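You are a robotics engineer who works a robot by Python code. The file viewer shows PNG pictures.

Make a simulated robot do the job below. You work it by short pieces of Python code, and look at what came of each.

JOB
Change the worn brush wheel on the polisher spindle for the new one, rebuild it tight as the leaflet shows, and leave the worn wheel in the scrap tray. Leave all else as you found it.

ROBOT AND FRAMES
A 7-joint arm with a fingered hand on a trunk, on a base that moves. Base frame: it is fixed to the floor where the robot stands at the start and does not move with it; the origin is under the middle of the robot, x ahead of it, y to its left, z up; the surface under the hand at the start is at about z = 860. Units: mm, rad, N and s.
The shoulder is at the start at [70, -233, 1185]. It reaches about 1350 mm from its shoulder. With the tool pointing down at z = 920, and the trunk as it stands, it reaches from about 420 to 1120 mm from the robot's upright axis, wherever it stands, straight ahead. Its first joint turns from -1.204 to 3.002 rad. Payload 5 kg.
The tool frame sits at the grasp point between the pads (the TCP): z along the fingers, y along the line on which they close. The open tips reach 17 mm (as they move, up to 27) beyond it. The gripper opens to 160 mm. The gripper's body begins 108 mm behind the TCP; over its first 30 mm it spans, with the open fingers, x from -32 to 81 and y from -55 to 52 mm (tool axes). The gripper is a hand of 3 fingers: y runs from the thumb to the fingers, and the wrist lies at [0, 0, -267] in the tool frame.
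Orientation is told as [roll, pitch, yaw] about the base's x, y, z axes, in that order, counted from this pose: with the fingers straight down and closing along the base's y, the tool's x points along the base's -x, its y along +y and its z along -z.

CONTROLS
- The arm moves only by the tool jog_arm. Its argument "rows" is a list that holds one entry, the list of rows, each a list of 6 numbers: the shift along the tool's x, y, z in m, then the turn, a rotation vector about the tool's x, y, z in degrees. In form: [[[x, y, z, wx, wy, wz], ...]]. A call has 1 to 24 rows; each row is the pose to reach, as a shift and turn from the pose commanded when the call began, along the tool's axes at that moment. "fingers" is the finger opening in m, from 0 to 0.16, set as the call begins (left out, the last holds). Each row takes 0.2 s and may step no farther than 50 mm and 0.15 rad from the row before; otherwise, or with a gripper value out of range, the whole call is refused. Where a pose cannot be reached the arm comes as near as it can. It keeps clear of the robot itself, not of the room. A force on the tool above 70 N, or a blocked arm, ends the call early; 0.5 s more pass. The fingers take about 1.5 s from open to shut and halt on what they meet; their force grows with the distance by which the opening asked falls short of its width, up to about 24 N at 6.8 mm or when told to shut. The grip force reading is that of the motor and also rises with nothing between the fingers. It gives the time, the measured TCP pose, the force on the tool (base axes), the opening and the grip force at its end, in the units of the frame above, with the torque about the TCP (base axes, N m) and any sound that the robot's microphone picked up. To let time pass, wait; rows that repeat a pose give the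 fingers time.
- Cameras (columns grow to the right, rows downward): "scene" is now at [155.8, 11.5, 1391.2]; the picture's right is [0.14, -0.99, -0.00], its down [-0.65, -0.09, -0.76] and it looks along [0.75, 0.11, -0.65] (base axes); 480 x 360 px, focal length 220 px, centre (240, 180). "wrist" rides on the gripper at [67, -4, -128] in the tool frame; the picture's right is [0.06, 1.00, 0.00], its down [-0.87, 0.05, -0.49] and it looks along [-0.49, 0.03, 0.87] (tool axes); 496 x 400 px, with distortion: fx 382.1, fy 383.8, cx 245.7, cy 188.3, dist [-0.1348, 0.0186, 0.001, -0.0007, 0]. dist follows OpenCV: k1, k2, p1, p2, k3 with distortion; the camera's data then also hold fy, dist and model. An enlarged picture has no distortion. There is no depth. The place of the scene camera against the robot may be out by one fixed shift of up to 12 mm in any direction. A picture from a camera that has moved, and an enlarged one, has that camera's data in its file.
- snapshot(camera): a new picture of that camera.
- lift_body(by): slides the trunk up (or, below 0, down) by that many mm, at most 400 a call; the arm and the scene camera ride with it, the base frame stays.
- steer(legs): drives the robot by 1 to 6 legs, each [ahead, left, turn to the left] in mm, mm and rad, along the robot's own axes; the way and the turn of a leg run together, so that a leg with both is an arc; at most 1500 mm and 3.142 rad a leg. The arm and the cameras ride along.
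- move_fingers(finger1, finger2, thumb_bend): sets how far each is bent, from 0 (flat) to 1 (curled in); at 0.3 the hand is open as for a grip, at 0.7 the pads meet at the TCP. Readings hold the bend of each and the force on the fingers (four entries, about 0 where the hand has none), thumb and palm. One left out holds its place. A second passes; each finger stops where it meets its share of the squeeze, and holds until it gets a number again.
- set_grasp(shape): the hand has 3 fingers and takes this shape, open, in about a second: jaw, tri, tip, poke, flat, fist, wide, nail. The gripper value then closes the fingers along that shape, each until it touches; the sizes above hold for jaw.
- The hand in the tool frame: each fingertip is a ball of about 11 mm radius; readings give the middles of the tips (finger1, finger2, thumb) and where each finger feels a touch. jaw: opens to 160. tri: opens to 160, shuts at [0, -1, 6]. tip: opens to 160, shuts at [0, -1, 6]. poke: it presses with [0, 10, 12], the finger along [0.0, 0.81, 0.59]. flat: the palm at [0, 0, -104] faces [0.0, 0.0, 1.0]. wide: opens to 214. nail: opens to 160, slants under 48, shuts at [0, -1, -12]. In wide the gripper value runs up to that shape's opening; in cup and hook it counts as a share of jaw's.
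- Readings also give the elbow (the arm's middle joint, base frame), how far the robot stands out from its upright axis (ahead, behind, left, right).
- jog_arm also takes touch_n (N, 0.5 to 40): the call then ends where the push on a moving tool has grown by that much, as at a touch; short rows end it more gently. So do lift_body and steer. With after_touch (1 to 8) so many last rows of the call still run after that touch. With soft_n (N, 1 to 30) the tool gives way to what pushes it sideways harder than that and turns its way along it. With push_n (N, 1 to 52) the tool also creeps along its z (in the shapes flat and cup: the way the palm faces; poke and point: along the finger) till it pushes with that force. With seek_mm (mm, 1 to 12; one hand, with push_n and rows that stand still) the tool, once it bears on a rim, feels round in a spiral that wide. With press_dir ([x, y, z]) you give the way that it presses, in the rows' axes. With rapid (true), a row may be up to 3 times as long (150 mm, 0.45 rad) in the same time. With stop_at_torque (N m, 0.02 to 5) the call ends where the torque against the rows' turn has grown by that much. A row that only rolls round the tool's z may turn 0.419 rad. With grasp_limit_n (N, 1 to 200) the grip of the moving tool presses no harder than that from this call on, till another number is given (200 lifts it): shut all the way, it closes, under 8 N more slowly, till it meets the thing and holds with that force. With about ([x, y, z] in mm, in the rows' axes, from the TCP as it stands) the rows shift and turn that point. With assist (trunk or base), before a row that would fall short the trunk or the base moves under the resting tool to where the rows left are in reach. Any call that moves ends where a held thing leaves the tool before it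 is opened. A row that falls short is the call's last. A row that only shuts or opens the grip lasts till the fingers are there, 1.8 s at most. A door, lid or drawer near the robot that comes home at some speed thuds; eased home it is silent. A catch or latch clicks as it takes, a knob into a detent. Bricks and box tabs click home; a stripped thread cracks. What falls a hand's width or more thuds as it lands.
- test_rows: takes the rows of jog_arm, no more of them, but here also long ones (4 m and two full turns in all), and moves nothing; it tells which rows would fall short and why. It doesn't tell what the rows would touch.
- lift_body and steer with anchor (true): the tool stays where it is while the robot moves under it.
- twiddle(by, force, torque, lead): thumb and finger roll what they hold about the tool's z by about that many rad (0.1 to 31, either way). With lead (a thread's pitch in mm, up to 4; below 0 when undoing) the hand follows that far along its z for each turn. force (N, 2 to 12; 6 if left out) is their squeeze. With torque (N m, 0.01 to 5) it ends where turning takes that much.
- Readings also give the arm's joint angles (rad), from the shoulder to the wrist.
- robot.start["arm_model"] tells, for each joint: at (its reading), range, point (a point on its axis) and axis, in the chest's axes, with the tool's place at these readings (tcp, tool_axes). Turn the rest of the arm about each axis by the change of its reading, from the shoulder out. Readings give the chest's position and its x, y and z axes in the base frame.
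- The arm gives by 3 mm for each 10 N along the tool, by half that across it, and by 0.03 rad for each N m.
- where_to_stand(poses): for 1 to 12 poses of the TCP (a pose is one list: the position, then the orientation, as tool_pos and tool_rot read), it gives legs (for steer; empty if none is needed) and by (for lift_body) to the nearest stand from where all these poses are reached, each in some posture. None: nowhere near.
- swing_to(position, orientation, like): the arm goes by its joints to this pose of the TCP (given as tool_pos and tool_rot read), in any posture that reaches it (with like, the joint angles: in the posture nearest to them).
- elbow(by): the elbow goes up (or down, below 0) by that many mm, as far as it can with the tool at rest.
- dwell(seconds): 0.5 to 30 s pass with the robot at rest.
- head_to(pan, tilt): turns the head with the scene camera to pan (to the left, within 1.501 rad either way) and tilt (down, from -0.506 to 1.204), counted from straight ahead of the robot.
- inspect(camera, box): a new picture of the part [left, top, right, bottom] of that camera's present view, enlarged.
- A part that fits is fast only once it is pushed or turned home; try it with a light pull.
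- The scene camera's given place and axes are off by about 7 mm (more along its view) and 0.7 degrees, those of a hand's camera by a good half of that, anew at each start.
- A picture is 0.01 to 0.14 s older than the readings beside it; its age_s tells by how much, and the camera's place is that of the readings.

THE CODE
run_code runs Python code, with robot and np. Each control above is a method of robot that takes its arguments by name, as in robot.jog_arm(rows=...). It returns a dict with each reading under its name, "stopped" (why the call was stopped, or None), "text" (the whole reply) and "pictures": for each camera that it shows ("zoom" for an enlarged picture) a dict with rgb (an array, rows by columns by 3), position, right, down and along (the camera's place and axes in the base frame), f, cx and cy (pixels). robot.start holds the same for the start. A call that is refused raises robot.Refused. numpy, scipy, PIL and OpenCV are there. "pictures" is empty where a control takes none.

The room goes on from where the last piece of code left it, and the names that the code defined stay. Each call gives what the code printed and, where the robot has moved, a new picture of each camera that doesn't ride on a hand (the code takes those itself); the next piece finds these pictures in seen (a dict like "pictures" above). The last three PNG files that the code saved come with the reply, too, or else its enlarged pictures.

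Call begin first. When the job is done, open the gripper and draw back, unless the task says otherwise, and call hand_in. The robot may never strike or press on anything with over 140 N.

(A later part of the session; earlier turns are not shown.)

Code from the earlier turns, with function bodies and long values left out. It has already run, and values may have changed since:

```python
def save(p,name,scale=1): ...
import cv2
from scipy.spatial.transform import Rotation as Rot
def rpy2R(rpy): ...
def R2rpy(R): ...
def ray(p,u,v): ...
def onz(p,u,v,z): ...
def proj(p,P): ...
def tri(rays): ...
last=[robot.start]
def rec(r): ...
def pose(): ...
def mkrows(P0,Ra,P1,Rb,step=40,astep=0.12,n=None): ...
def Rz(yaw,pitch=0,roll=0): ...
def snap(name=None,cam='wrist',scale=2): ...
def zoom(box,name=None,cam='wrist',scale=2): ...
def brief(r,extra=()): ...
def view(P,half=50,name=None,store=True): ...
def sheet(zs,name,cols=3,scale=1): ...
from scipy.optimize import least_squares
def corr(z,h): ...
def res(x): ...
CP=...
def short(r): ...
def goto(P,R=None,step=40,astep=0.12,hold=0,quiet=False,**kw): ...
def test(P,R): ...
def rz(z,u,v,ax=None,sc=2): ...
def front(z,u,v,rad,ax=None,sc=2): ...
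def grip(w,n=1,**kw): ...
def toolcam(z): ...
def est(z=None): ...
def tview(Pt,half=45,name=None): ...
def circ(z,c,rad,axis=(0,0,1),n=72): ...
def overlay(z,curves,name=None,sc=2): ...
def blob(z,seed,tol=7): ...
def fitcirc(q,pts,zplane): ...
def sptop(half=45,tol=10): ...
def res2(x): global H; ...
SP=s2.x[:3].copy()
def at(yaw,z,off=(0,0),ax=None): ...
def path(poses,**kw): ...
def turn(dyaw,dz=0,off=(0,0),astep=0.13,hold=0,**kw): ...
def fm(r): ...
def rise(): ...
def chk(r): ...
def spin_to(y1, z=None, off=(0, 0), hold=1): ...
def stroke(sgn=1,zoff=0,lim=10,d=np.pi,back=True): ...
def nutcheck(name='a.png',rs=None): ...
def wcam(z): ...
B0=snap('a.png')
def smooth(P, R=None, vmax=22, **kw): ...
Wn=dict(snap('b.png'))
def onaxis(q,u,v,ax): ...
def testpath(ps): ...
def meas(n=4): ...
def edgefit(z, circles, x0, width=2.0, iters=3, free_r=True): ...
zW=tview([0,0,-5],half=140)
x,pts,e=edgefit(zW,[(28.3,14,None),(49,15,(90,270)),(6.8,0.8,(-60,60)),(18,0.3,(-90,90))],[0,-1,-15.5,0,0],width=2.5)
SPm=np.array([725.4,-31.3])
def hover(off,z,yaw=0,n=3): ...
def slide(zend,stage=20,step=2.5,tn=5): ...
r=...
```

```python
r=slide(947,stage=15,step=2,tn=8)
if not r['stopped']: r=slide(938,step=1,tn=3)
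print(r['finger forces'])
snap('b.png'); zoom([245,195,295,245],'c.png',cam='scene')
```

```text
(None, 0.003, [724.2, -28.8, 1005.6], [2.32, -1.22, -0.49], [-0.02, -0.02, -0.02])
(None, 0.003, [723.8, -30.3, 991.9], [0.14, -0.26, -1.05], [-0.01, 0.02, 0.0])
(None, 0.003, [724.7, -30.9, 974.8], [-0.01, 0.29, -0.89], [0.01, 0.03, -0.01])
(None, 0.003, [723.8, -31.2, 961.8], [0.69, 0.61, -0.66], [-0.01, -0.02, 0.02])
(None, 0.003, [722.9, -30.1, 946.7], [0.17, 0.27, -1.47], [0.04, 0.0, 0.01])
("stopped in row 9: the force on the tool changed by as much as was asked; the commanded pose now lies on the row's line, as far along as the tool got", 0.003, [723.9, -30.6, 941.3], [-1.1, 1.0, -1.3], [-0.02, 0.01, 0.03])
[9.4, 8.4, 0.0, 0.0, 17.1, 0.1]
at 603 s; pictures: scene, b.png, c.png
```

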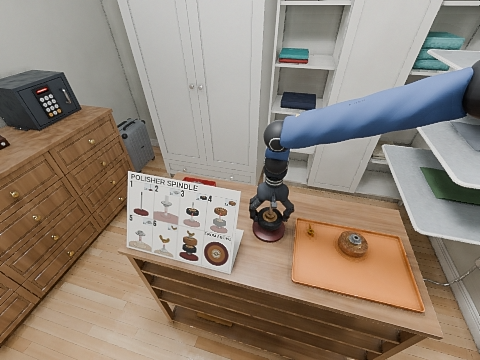

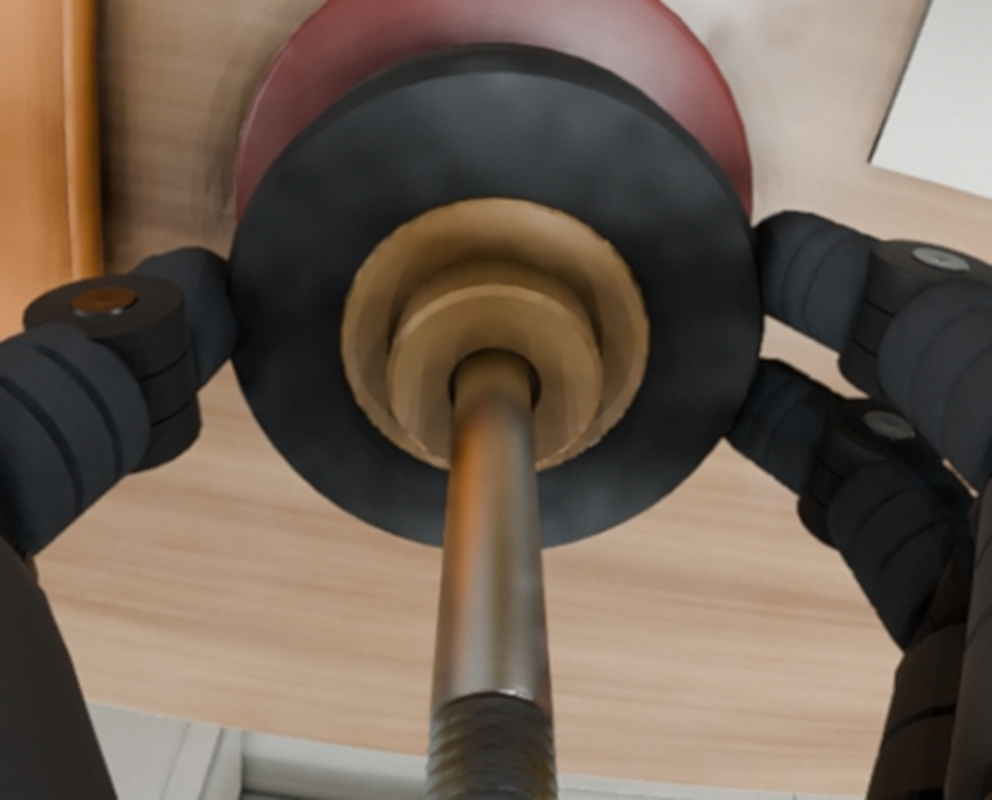

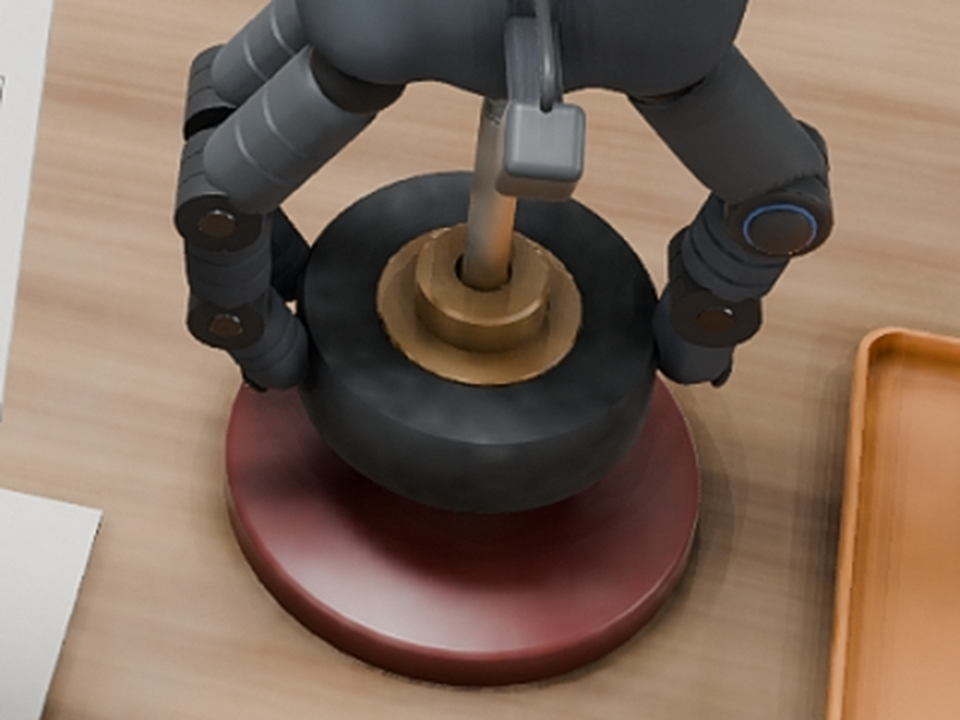

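```python
chk(grip(0,n=3,grasp_limit_n=4)); chk(grip(105)); chk(grip(126))
chk(goto(CP[0]+[0,0,30],Rz(0),step=8,quiet=True))
chk(goto([CP[0][0],CP[0][1],1041],Rz(0),step=20,hold=2,quiet=True))
Wn2=dict(snap('a.png')); Wn2['tcp'],Wn2['R']=est(Wn2); print(Wn2['tcp'],Wn['tcp'])
chk(goto([CP[0][0],CP[0][1],1100],Rz(0),step=20,quiet=True))
chk(goto([670.5,-344.5,1100],Rz(0),step=35,quiet=True))
chk(goto([670.5,-344.5,965],Rz(0),step=25,hold=1,quiet=True))
r=chk(goto([670.5,-344.5,925],Rz(0),step=10,hold=2))
zB=tview([0,0,10],half=140); P=zB['tcp']
BC=[(28.4,14,(-120,120)),(21.4,-2.5,None),(6.7,-12.3,(-70,70)),(50,15.5,(110,250))]
x,pts,e=edgefit(zB,BC,[0,0,P[2]-921,0,0],width=2.5); print(x[:3],np.degrees(x[3:5]),x[5:],e)
overlay(zB,pts,'b.png');
```

```text
[ 724.27  -31.09 1040.03] [ 723.23  -29.73 1040.48]
{'t': 617.4, 'tool_pos': [670.8, -344.3, 925.9], 'tool_rot': [-0.002, -0.002, 0.004], 'force': [-0.1, 0.1, 0.6], 'mean force': [-0.18, 0.31, 0.04], 'moment': [-0.01, 0.01, -0.02], 'grip_width': 125.3, 'grip_force': 0.2, 'joint angles': [1.798, 0.894, -2.157, 1.965, -1.143, -0.028, 1.014], "joints allow a turn about the tool's z of": [1.92, -4.014]}
   cmd [ 670.5 -344.5  925. ] meas-cmd [0.3 0.2 0.9] [-2. -2.  4.]
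[ 0.33 -0.77  4.98] [-0.22 -0.69] [28.46 21.33  6.72 50.4 ] 0.060448624078524915
at 617 s; pictures: scene, a.png, b.png
```

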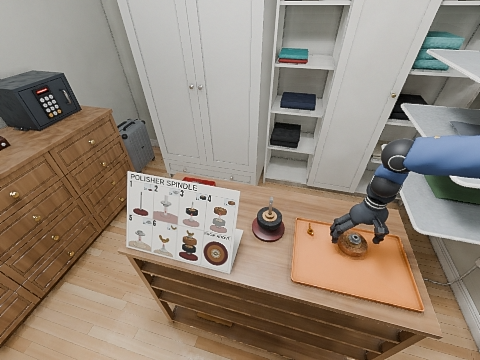

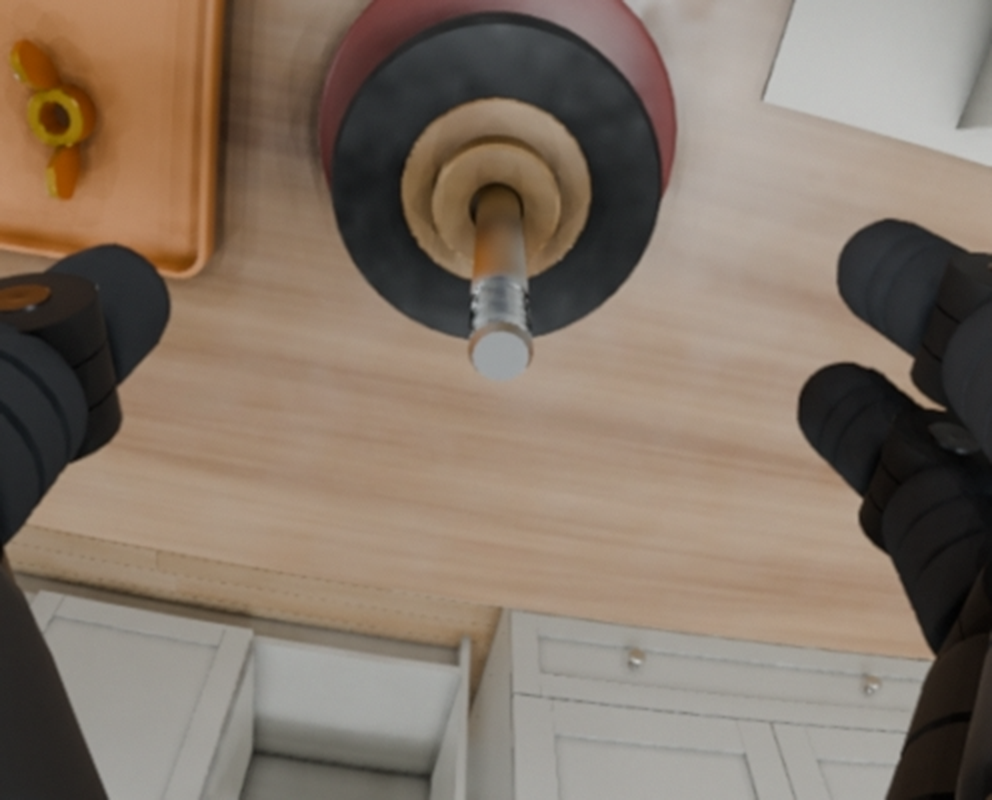

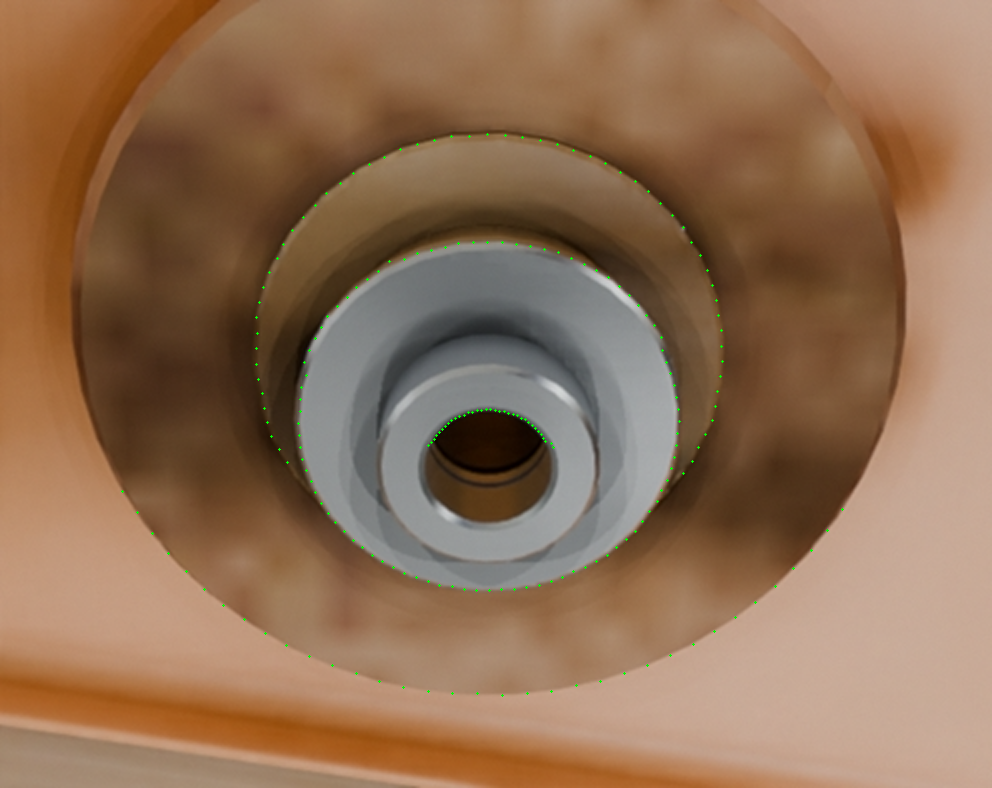

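```python
FLP=zB['tcp']+zB['R']@x[:3]; print(FLP)
RF=Rz(0,0,0.03)
c=CP[0]+CP[1]@np.array([x[0],x[1],0])
chk(goto([c[0],c[1],960],Rz(0),step=12,quiet=True))
chk(grip(19))
chk(goto([c[0],c[1]-0.8,948],RF,step=6,hold=1,quiet=True))
r=goto([c[0],c[1]-0.8,934],RF,step=0.7,touch_n=1.5); print(r['fingertips'])
zF0=tview([0,0,8],half=80,name='a.png')
zoom([335,222,371,249],'b.png',cam='scene')
```

```text
[ 670.2  -344.76  921.  ]
{'stopped': "stopped in row 13: the force on the tool changed by as much as was asked; the commanded pose now lies on the row's line, as far along as the tool got", 't': 625.4, 'tool_pos': [670.8, -346.6, 941.8], 'tool_rot': [0.025, -0.004, 0.004], 'force': [-0.2, 0.4, 0.4], 'moment': [0.0, 0.01, -0.01], 'grip_width': 19.5, 'grip_force': 0.1, 'joint angles': [1.801, 0.922, -2.136, 1.97, -1.145, -0.01, 0.995], "joints allow a turn about the tool's z of": [1.92, -4.014], 'stopped in row 13': "the force on the tool changed by as much as was asked; the commanded pose now lies on the row's line, as far along as the tool got"}
   cmd [ 670.8 -346.6  941.8] meas-cmd [0. 0. 0.] [0. 0. 0.]
[[15.0, 20.5, 6.1], [-14.8, 20.4, 5.6], [-0.5, -22.2, 5.8]]
at 625 s; pictures: scene, a.png, b.png
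```

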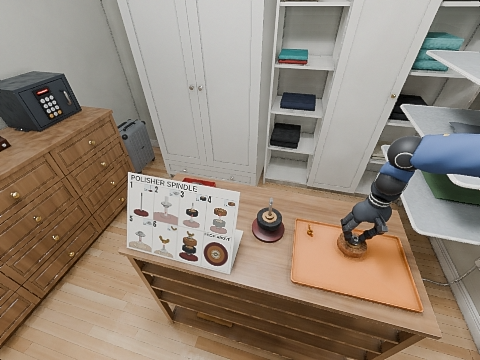

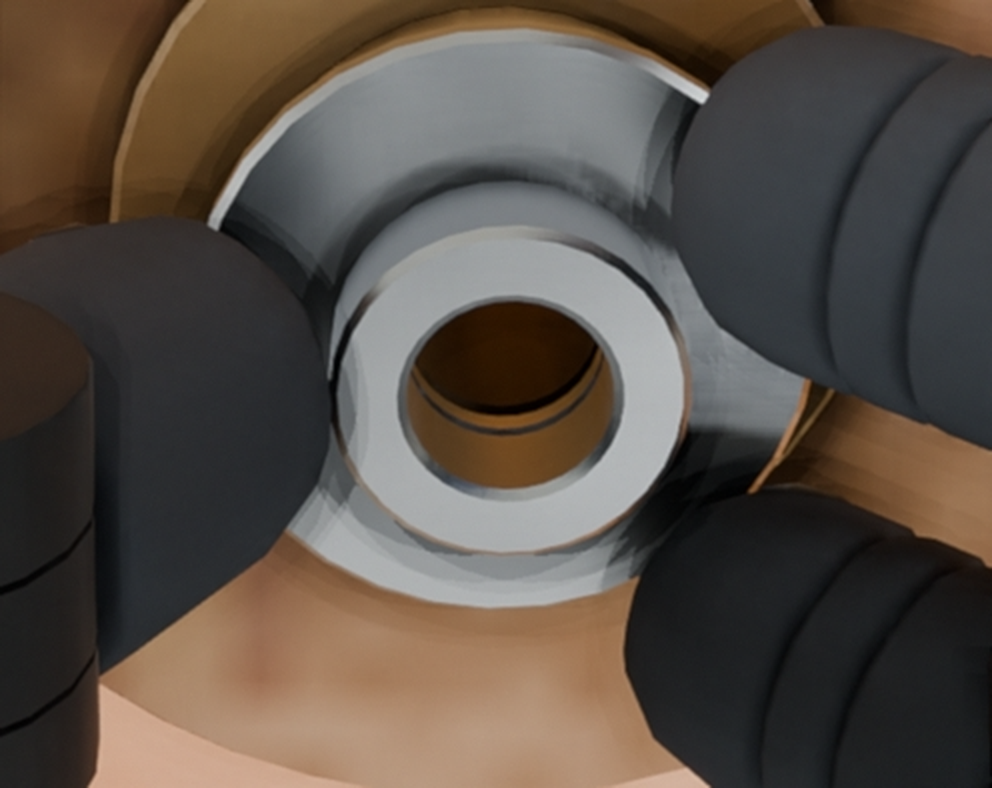

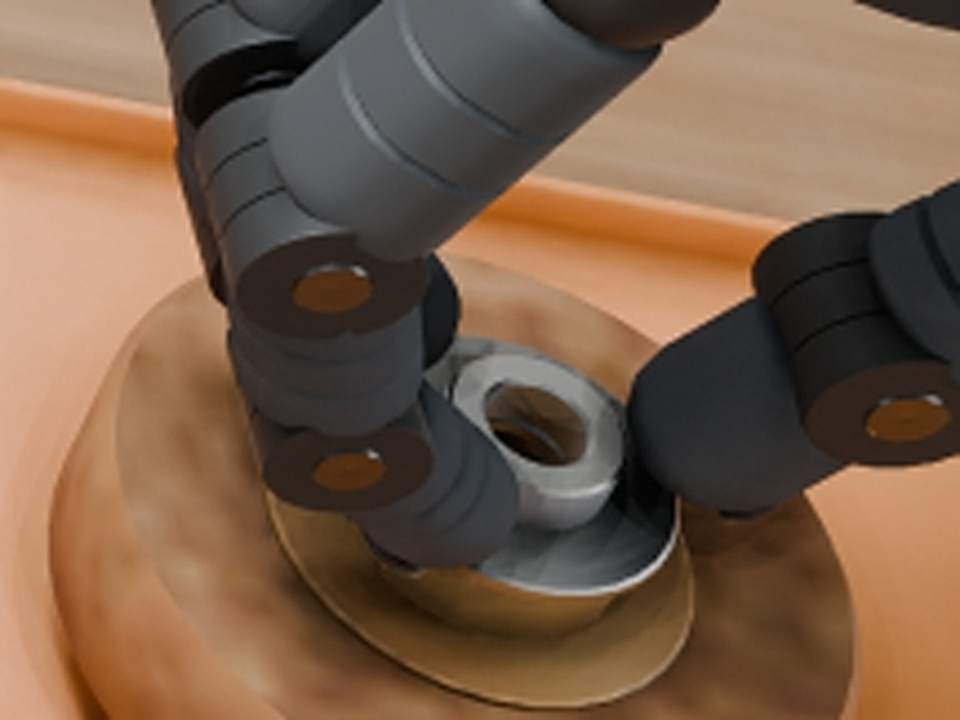

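```python
for i in range(4):
    r=chk(goto(CP[0]+[0,0,-0.5],RF,hold=3,quiet=True)); print(CP[0][2],fm(r)[2:],r.get('touch'))
    if r['mean force'][2]>0.8: break
r=chk(grip(0,n=3,grasp_limit_n=5)); r=chk(grip(0,n=3)); brief(r,('fingertips','finger forces'))
ims=[tview([0,0,8],half=80)]
r=chk(goto(CP[0]+[0,0,4],step=1,hold=3,quiet=True)); print(fm(r),r.get('touch'))
ims.append(tview([0,0,8],half=80))
r=rec(robot.dwell(seconds=8)); print(fm(r),r.get('touch'))
ims.append(tview([0,0,8],half=80))
sheet(ims,'a.png',cols=3)
zoom([335,222,371,249],'b.png',cam='scene')
```

```text
941.3 ([670.6, -346.6, 941.5], [0.18, 0.39, 0.86], [0.01, -0.01, -0.02], 19.5, [0.8, 0.0, 0.0], []) [[10.0, 17.6, 18.5], None, None]
{'t': 628.1, 'tool_pos': [670.6, -346.7, 941.7], 'tool_rot': [0.037, -0.002, -0.005], 'force': [0.2, -0.6, 1.2], 'mean force': [-0.28, -0.45, 1.16], 'moment': [0.02, -0.03, 0.0], 'grip_width': 13.1, 'grip_force': 4.1, 'finger forces': [1.1, 1.8, 0.0, 0.0, 2.9, 0.1], 'fingertips': [[14.9, 13.1, 6.0], [-14.6, 13.7, 5.5], [-0.2, -20.1, 4.2]], 'touch': [[8.9, 7.2, 9.2], [-9.9, 7.6, 8.9], [-0.9, -10.8, 8.7]], 'joint angles': [1.799, 0.927, -2.133, 1.969, -1.141, -0.003, 0.997], "joints allow a turn about the tool's z of": [1.92, -4.014]}
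(None, -0.005, [670.0, -346.4, 943.5], [0.12, 0.13, 0.67], [0.01, 0.0, -0.04], 11.3, [0.1, 0.3, 0.4], []) [None, [-11.7, 8.3, 13.4], [-1.8, -10.6, 13.1]]
(None, -0.005, [670.0, -346.4, 943.5], [0.0, -0.05, 0.47], [-0.01, 0.0, -0.01], 11.3, [0.1, 0.3, 0.4], []) [None, [-11.1, 7.8, 13.0], [-2.0, -9.6, 12.5]]
at 638 s; pictures: scene, a.png, b.png
```

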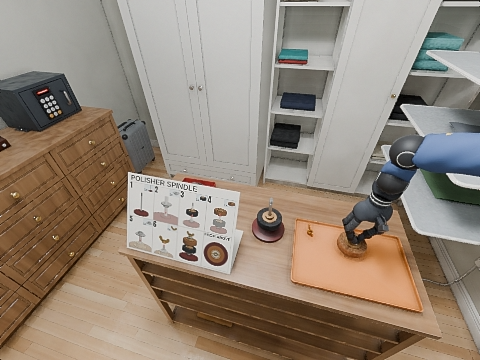

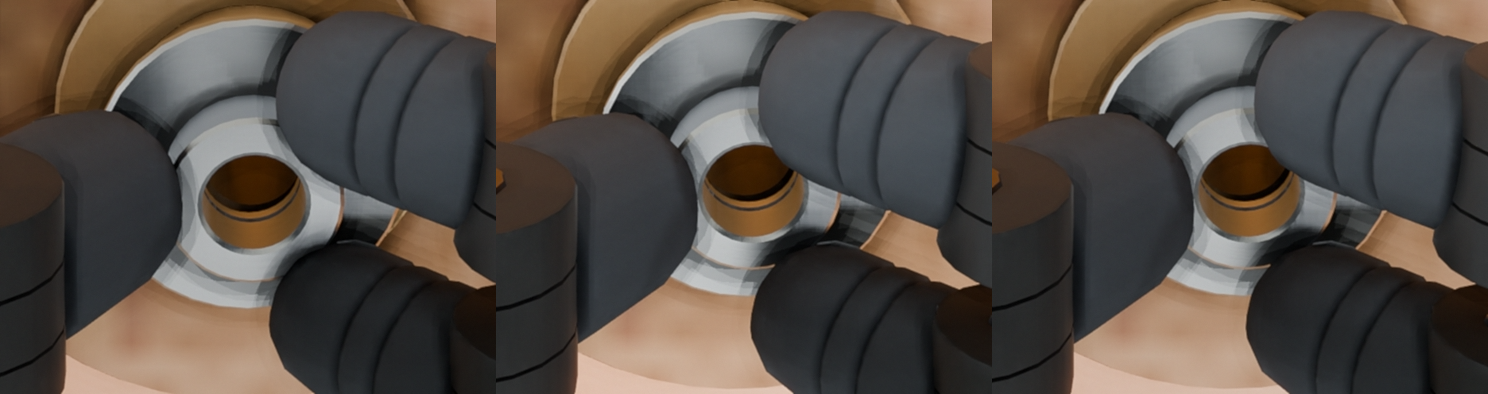

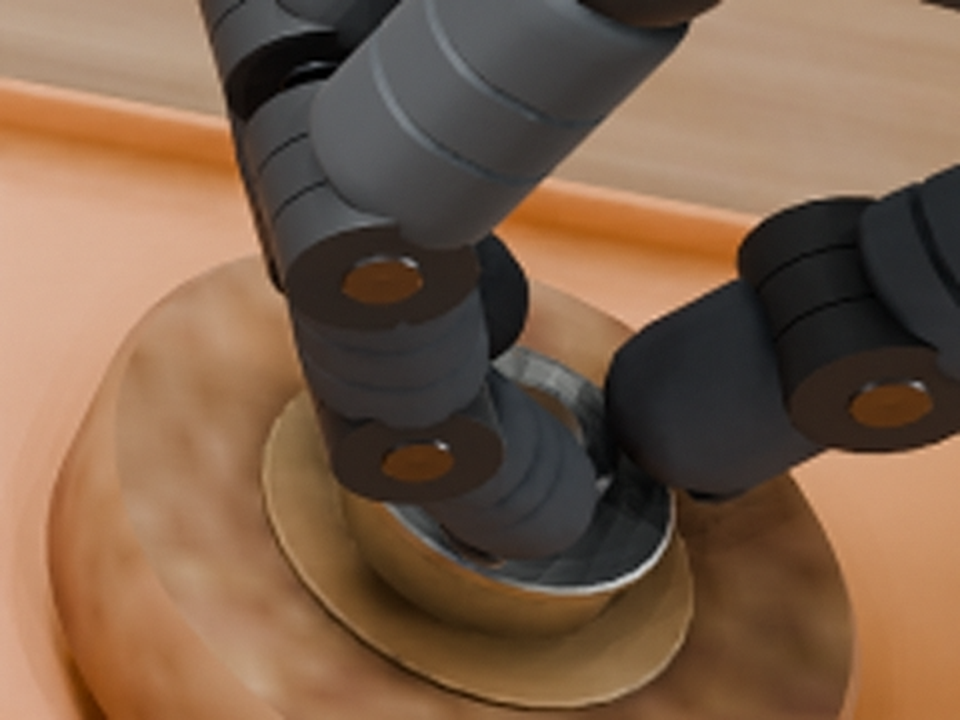

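```python
chk(grip(26))
chk(goto(CP[0]+[0,0,40],Rz(0),step=8,quiet=True))
chk(goto([670,-345,1100],Rz(0),step=25,quiet=True))
chk(goto([620,-150,1300],Rz(0.2),step=35,hold=1,quiet=True))
def szoom(P,half=20,name=None):
    S=snap(cam='scene'); u,v=proj(S,P)[0]
    return zoom([u-half,v-half*.75,u+half,v+half*.75],name,cam='scene')
chk(grip(14))
a=szoom(CP[0]+[0,0,10],25)
r=rec(robot.set_grasp(shape='nail')); r=chk(grip(40)); print(r['fingertips'],r['bend'])
b=szoom(CP[0]+[0,0,10],25)
r=chk(grip(14)); print(r['fingertips'],r['bend'])
c=szoom(CP[0]+[0,0,10],25)
d=snap()
sheet([a,b,c],'a.png',cols=2,scale=1.5); save(d,'b.png',2)
```

```text
[[14.9, 31.0, -11.9], [-15.7, 31.1, -11.8], [-1.0, -32.7, -12.6]] [0.64, 0.64, 0.5]
[[14.6, 15.3, -12.2], [-15.1, 16.5, -12.1], [-0.3, -19.0, -14.4]] [0.72, 0.72, 0.57]
at 651 s; pictures: scene, a.png, b.png
```

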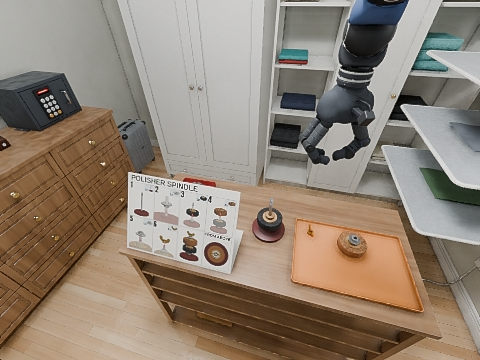

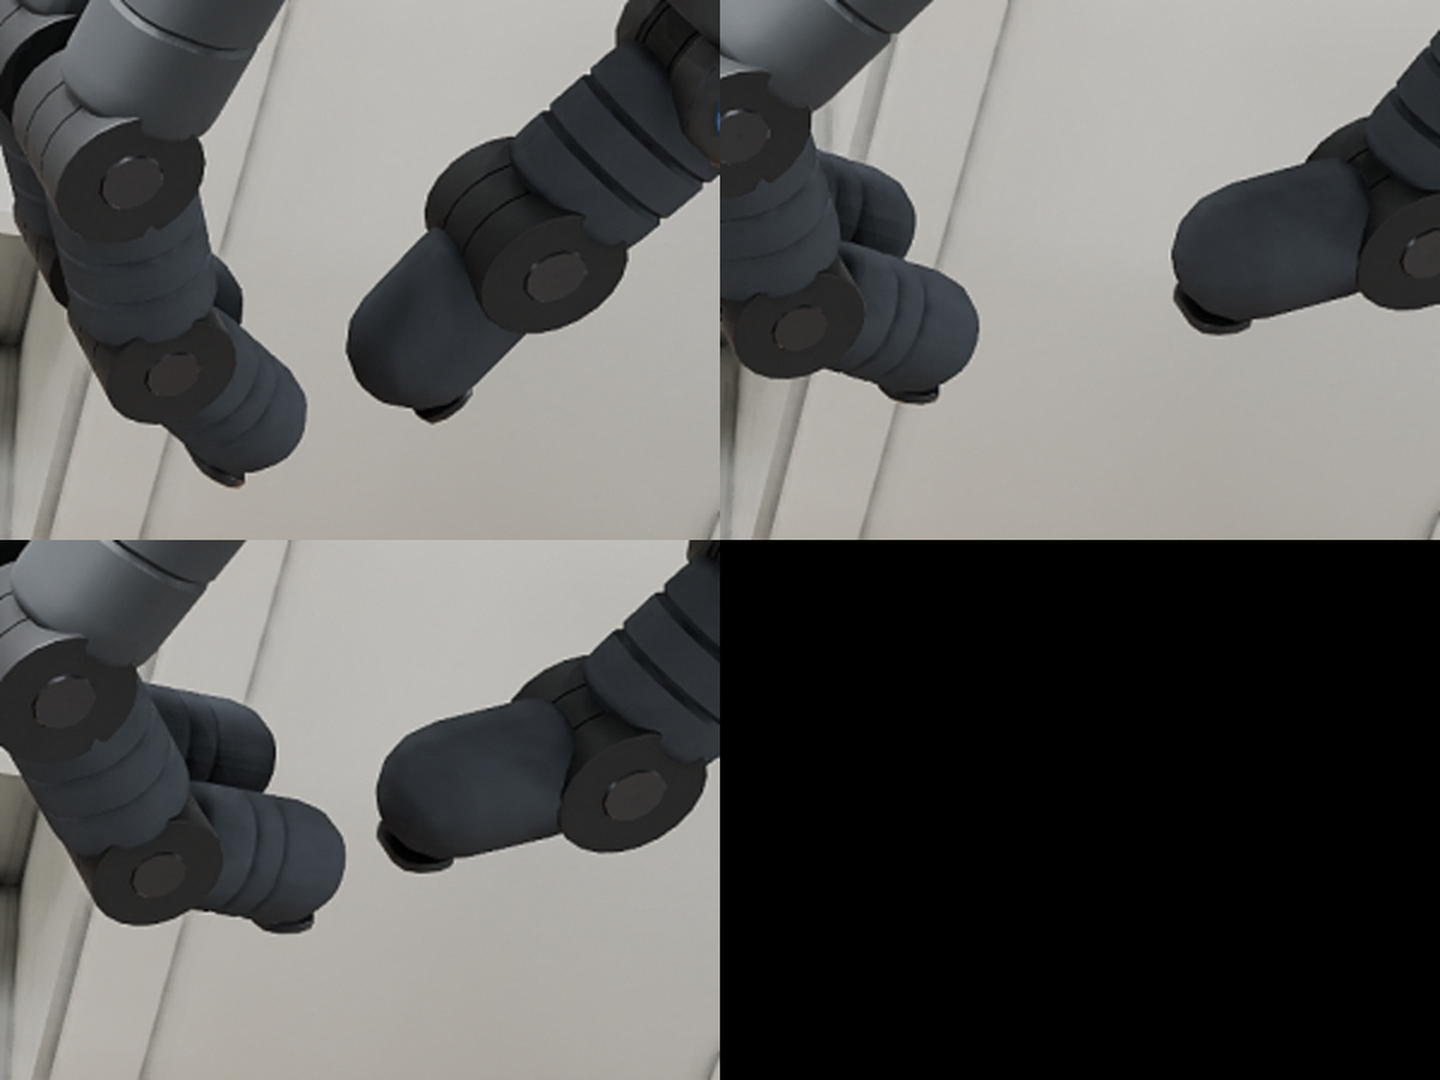

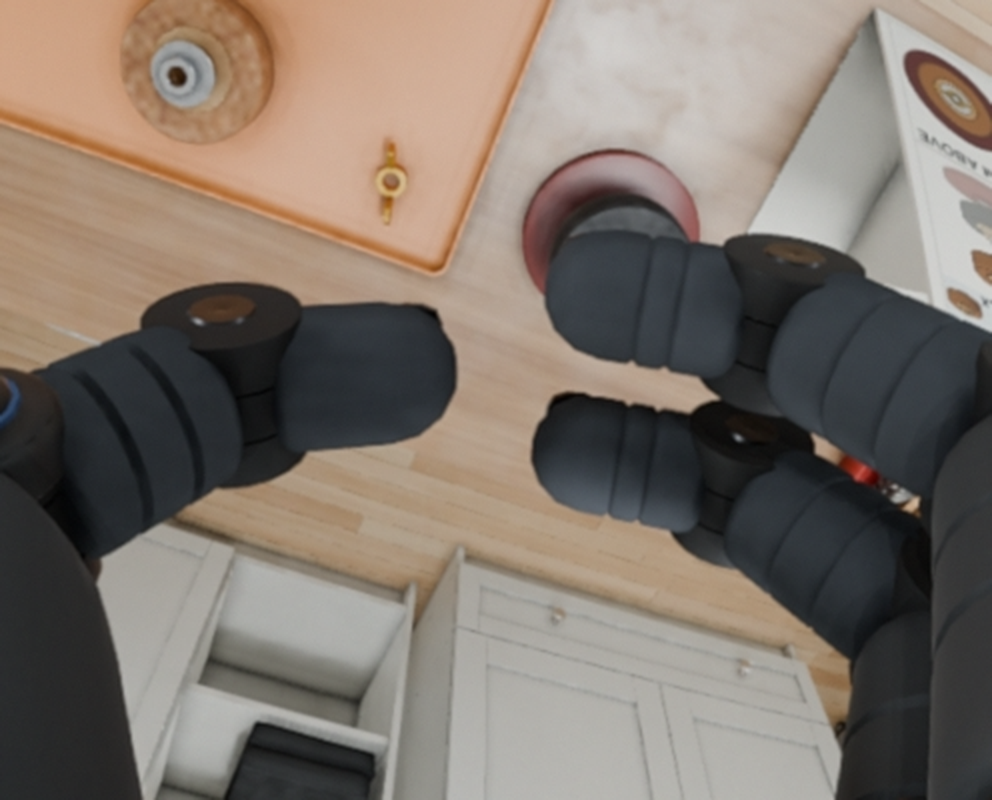

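```python
r=rec(robot.set_grasp(shape='jaw')); chk(grip(126))
chk(goto([670.5,-344.5,1100],Rz(0),step=35,quiet=True))
chk(goto([670.5,-344.5,965],Rz(0),step=25,hold=1,quiet=True))
r=chk(goto([670.5,-344.5,925],Rz(0),step=10,hold=2))
def twofit(z,z0,name):
    x,pts,e=edgefit(z,BC,[0,0,z0,0,0],width=3)
    q=toolcam(z); Rm=Rot.from_rotvec([x[3],x[4],0]).as_matrix()
    cs=[]
    for (rad,dep,ar),pp in zip(BC,pts):
        c,sd=fitcirc(q,pp,x[2]+dep); cs.append(c)
    print(x[:3],np.degrees(x[3:5]),x[5:],e); print(np.array(cs)); overlay(z,pts,name); return x
print('before'); twofit(zB,zB['tcp'][2]-921,None)
zB2=tview([0,0,10],half=140); x=twofit(zB2,zB2['tcp'][2]-921,'a.png')
```

```text
{'t': 659.6, 'tool_pos': [670.5, -346.2, 923.5], 'tool_rot': [0.005, 0.004, -0.004], 'force': [0.7, 0.3, 1.1], 'mean force': [-0.07, 0.06, -0.07], 'moment': [0.0, 0.02, 0.02], 'grip_width': 125.7, 'grip_force': 0.0, 'joint angles': [1.773, 0.901, -2.142, 1.957, -1.143, -0.031, 1.009], "joints allow a turn about the tool's z of": [1.92, -4.014]}
   cmd [ 670.5 -344.5  925. ] meas-cmd [ 0.  -1.7 -1.5] [ 5.01  3.99 -4.01]
before
[ 0.34 -0.77  4.98] [-0.2 -0.7] [28.46 21.33  6.71 50.39] 0.05041247038333463
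[[ 0.15 -0.71 28.51]
 [ 0.32 -0.77 21.38]
 [ 0.56 -0.8   6.68]
 [-0.36 -0.61 50.33]]
[ 2.26  0.88 -4.62] [ 0.59 -1.26] [26.97 20.14  6.55 48.05] 0.09213142964753729
[[ 1.93  0.5  27.12]
 [ 2.24  0.94 20.28]
 [ 2.86  0.99  6.32]
 [ 1.04  0.46 47.94]]
at 660 s; pictures: scene, a.png
```

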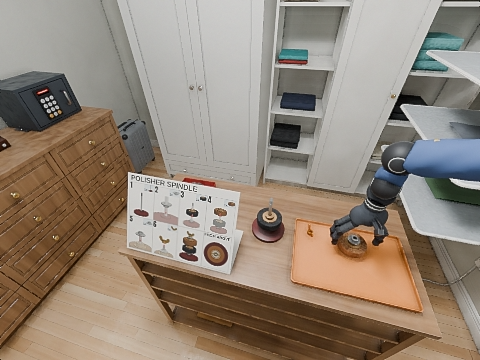

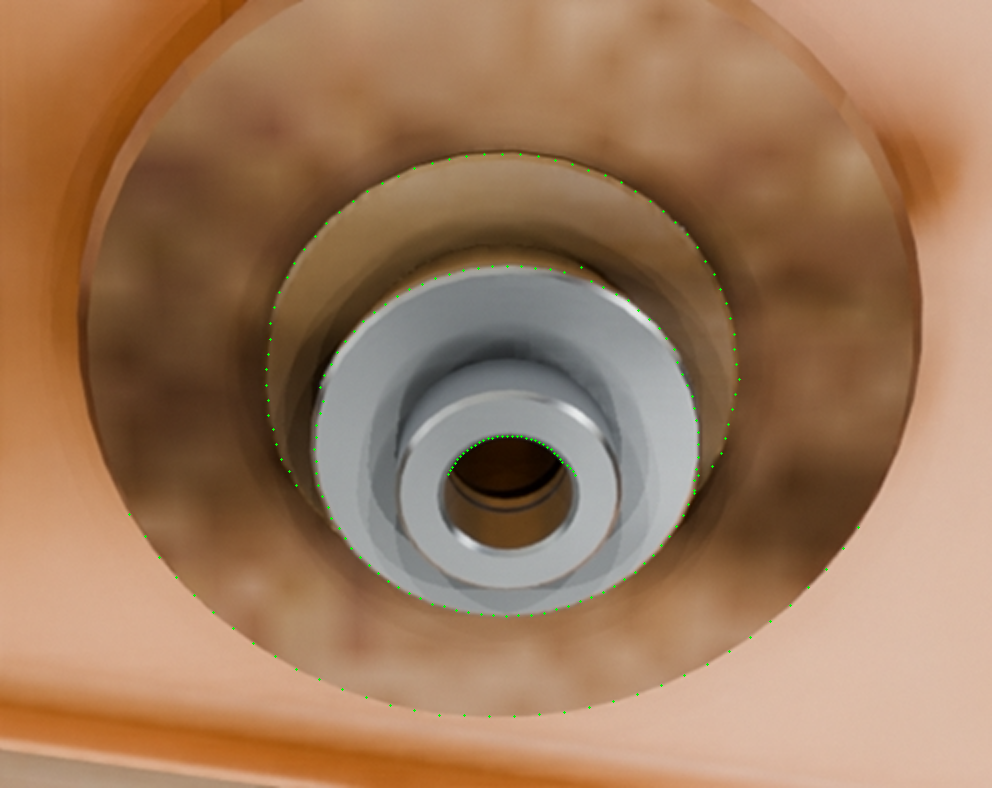

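```python
_ef=edgefit
import inspect as _i
def edgefit2(z,circles,x0,**kw):
    # same fit with the depth held fixed
    global least_squares
    ls=least_squares
    def lsf(f,x,**k):
        idx=[i for i in range(len(x)) if i!=2]
        def g(y):
            xx=np.array(x); xx[idx]=y; return f(xx)
        s_=ls(g,np.array(x)[idx],**k); xx=np.array(x); xx[idx]=s_.x; s_.x=xx; return s_
    least_squares=lsf
    try: return _ef(z,circles,x0,**kw)
    finally: least_squares=ls
edgefit=edgefit2
x=twofit(zB2,zB2['tcp'][2]-921,None)
c=CP[0]+CP[1]@np.array([x[0],x[1]+0.3,0])
r=chk(goto([c[0],c[1],900.5],step=3,hold=2,touch_n=4,quiet=True)); print(fm(r))
zb0=tview([0,0,-12],half=150); x=twofit(zb0,zb0['tcp'][2]-921,None); zg=zb0['tcp'][2]
r=chk(grip(0,n=3,grasp_limit_n=18)); r=chk(grip(0,n=3)); print(fm(r),r['touch'])
r=chk(goto(CP[0]+[0,0,20],step=3,hold=2,quiet=True)); print(fm(r))
smooth([CP[0][0],CP[0][1],1108],vmax=18)
smooth([724,-31,1108],Rz(0),vmax=23)
zb1=tview([0,0,-12],half=150); xb=twofit(zb1,zg-921,'a.png')
```

```text
[-1.41  1.26  2.57] [ 0.61 -0.82] [28.57 21.42  6.79 50.49] 0.08913066614859133
[[-1.32  0.87 28.54]
 [-1.45  1.33 21.5 ]
 [-1.11  1.39  6.72]
 [-2.33  0.78 50.36]]
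(None, -0.004, [670.2, -341.3, 900.3], [-0.31, 0.06, 0.35], [0.02, -0.07, 0.0], 125.7, [0.1, 0.0, 0.0], [])
[ -1.    -2.9  -20.84] [ 0.55 -1.17] [28.94 21.57  6.75 50.79] 0.08723611202004022
[[-0.91 -3.27 28.94]
 [-1.07 -2.82 21.77]
 [-0.71 -2.75  6.78]
 [-2.78 -3.38 50.36]]
(None, -0.004, [670.2, -341.3, 900.1], [0.03, -0.4, 0.27], [0.0, 0.01, -0.01], 87.8, [9.8, 8.7, 18.4], []) [[12.1, 44.4, 6.5], [-12.3, 43.7, 6.4], [-2.4, -51.8, 5.0]]
(None, -0.004, [672.1, -341.0, 919.6], [0.18, 0.11, -1.54], [-0.01, 0.0, -0.02], 87.8, [9.9, 8.8, 18.2], [])
(None, -0.004, [671.1, -340.7, 1108.8], [-0.5, -0.1, -2.1], [-0.02, -0.01, -0.02], 87.9, [9.8, 8.9, 18.0], [])
(None, -0.006, [724.9, -30.7, 1108.8], [-0.2, 0.3, -1.0], [0.02, 0.0, 0.01], 87.9, [9.7, 8.9, 17.7], [])
[ -1.49  -2.29 -20.84] [ 0.47 -0.99] [28.98 21.7   6.82 51.05] 0.0732153302176144
[[-1.29 -2.56 28.8 ]
 [-1.56 -2.34 21.8 ]
 [-1.16 -2.16  6.77]
 [-3.03 -2.72 50.64]]
at 676 s; pictures: scene, a.png
```

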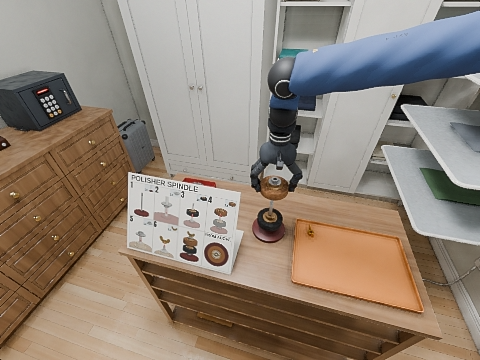

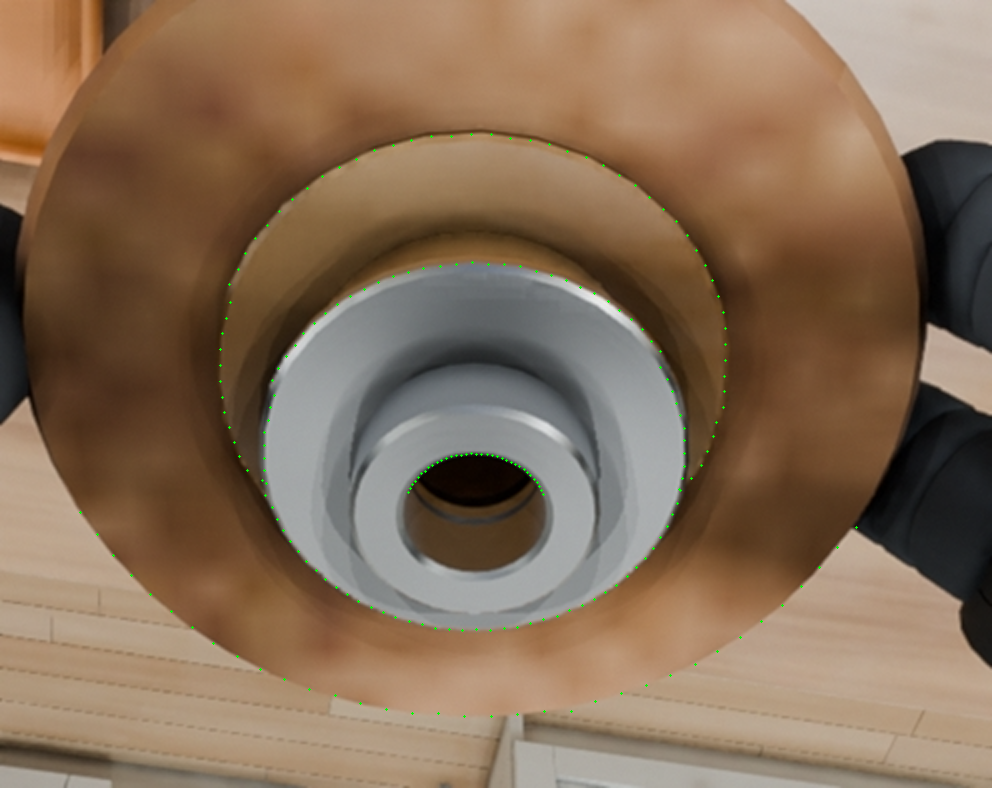

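```python
chk(goto([724,-29,1087],Rz(0),step=6,quiet=True))
hover((-0.5,-2.6),1087)
r=goto(CP[0]-[0,0,18],step=1,hold=3,touch_n=3); 
if not r['stopped']:
    r=slide(1027,stage=15,step=2,tn=8)
tview([0,0,-22],half=100,name='a.png')
zoom([250,175,295,230],'b.png',cam='scene');
```

```text
meas-tgt [0.2  0.35 1.95] rot [ 3.87  0.3  -4.75]
meas-tgt [-0.28 -1.07 -1.92] rot [ 4.64  0.7  -5.34]
meas-tgt [ 1.9  -0.13 -0.46] rot [ 3.39  0.33 -6.22]
final meas-tgt [-1.46  1.54  1.34]
{'t': 686.6, 'tool_pos': [722.8, -27.1, 1070.3], 'tool_rot': [0.002, 0.001, -0.006], 'force': [0.5, -0.7, -2.2], 'mean force': [0.6, -0.69, -1.7], 'moment': [0.0, 0.01, 0.03], 'grip_width': 87.8, 'grip_force': 17.7, 'touch': [[13.0, 43.6, 6.2], [-12.8, 44.0, 4.6], [-2.1, -53.3, 5.5]], 'joint angles': [1.895, 0.38, -1.974, 1.85, -1.22, 0.208, 1.443], "joints allow a turn about the tool's z of": [1.571, -4.538]}
   cmd [ 723.06  -28.48 1068.72] meas-cmd [-0.26  1.38  1.58] [ 2.    0.99 -6.  ]
(None, -0.005, [723.3, -27.3, 1055.2], [2.89, -1.95, -0.12], [-0.02, -0.05, -0.01])
(None, -0.005, [725.6, -27.9, 1039.7], [0.35, 0.27, -1.87], [-0.03, 0.0, -0.02])
(None, -0.005, [723.4, -28.3, 1028.8], [0.47, -0.04, -1.56], [-0.03, 0.01, 0.01])
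at 693 s; pictures: scene, a.png, b.png
```

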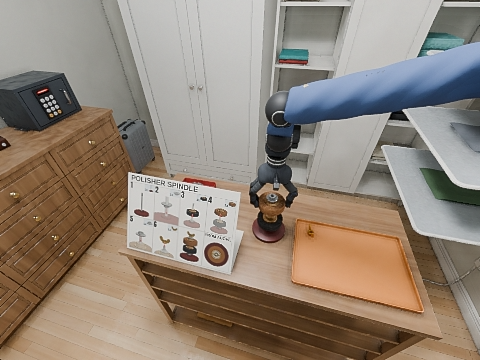

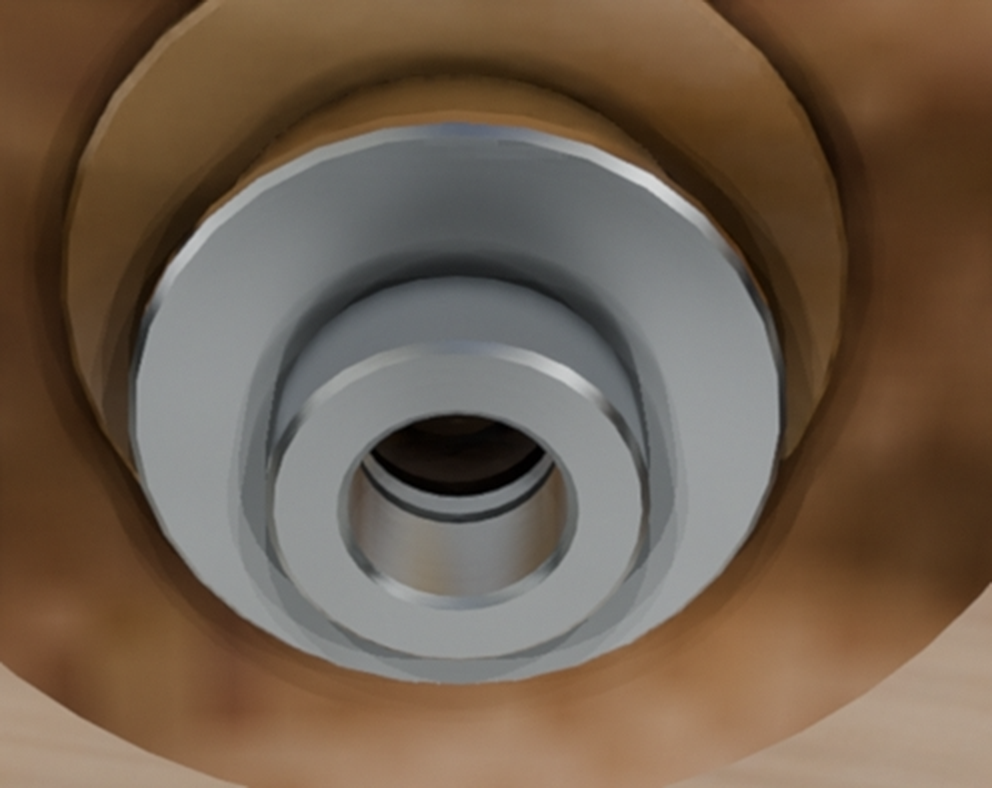

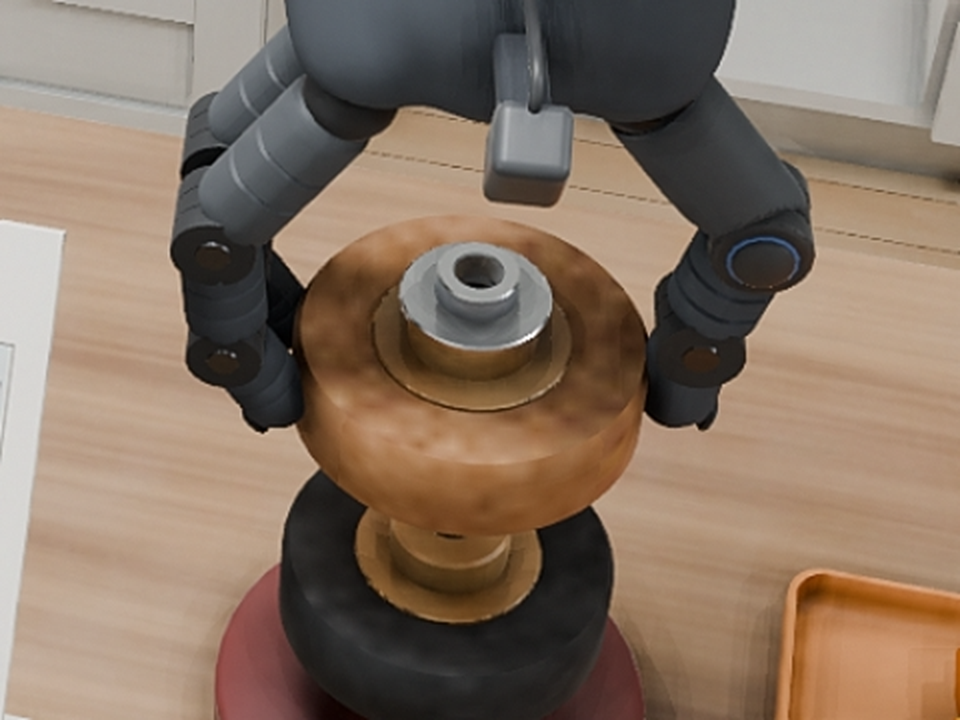

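```python
ims=[]
for zz in (1023,1019,1015,1008):
    r=slide(zz,stage=15,step=1,tn=6); ims.append(tview([0,0,-22],half=100))
    if r['stopped']: break
sheet(ims,'a.png',cols=2)
```

```text
(None, -0.005, [724.4, -28.8, 1025.7], [0.04, -0.05, -1.87], [0.0, -0.01, -0.01])
(None, -0.005, [725.2, -28.7, 1019.9], [-0.08, -0.18, -1.89], [0.02, -0.02, 0.02])
(None, -0.005, [725.3, -28.7, 1016.2], [0.09, 0.2, -1.86], [0.01, -0.01, 0.0])
(None, -0.005, [724.1, -28.6, 1008.8], [-0.08, 0.13, -1.6], [-0.03, 0.01, 0.02])
at 700 s; pictures: scene, a.png
```

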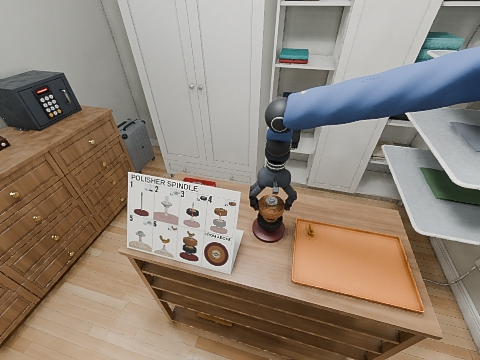

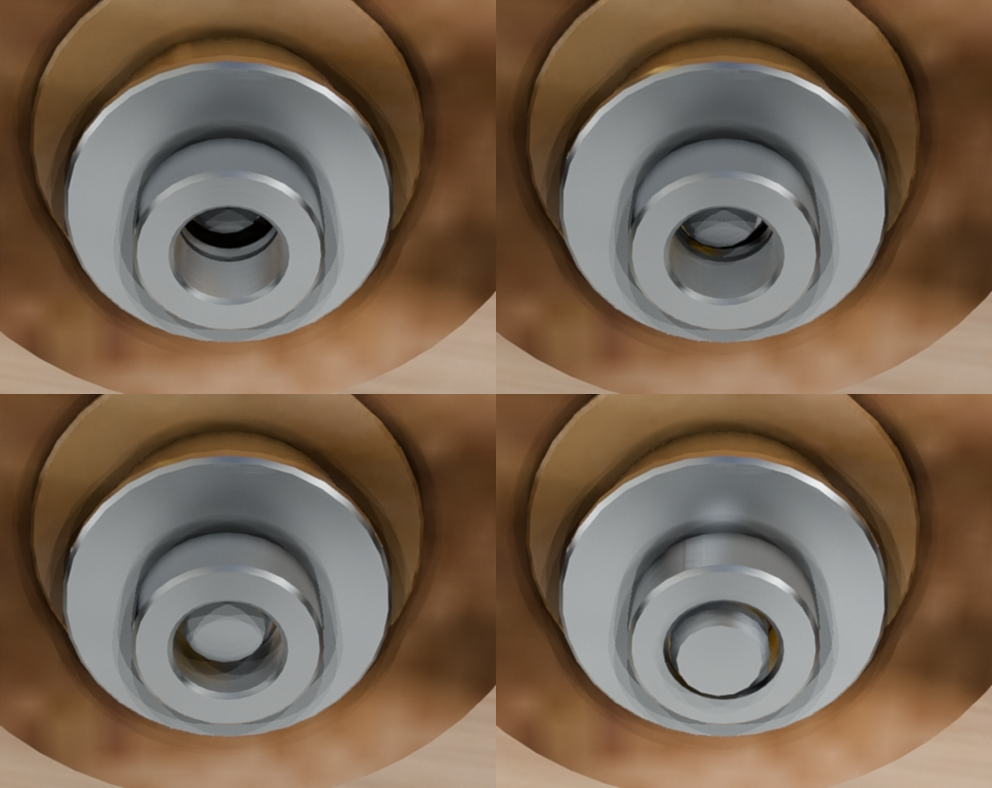

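```python
r=slide(997,stage=15,step=1.5,tn=6)
r=slide(987,stage=15,step=1,tn=3)
ims=[snap()]
chk(grip(0,n=3,grasp_limit_n=4)); chk(grip(105)); chk(grip(126))
ims.append(snap()); ims.append(B0)
chk(goto(CP[0]+[0,0,30],Rz(0),step=8,quiet=True))
chk(goto([724.5,-31.3,1050],Rz(0),step=20,hold=2,quiet=True))
P,R=pose(); z=tview(R.T@(SP-P),half=70); q=toolcam(z); f=lambda zz: z['R'].T@(np.r_[SPm,zz]-z['tcp'])
overlay(z,[circ(q,f(SP[2]),5),circ(q,f(1025.7),11),circ(q,f(1015.5),21)],'b.png')
sheet(ims,'a.png',cols=3)
```

```text
(None, -0.005, [725.4, -27.1, 998.7], [-0.37, -0.04, -1.31], [0.02, 0.01, 0.04])
("stopped in row 9: the force on the tool changed by as much as was asked; the commanded pose now lies on the row's line, as far along as the tool got", -0.005, [725.4, -28.8, 990.0], [0.0, 0.3, -0.9], [0.03, 0.02, -0.01])
at 711 s; pictures: scene, b.png, a.png
```

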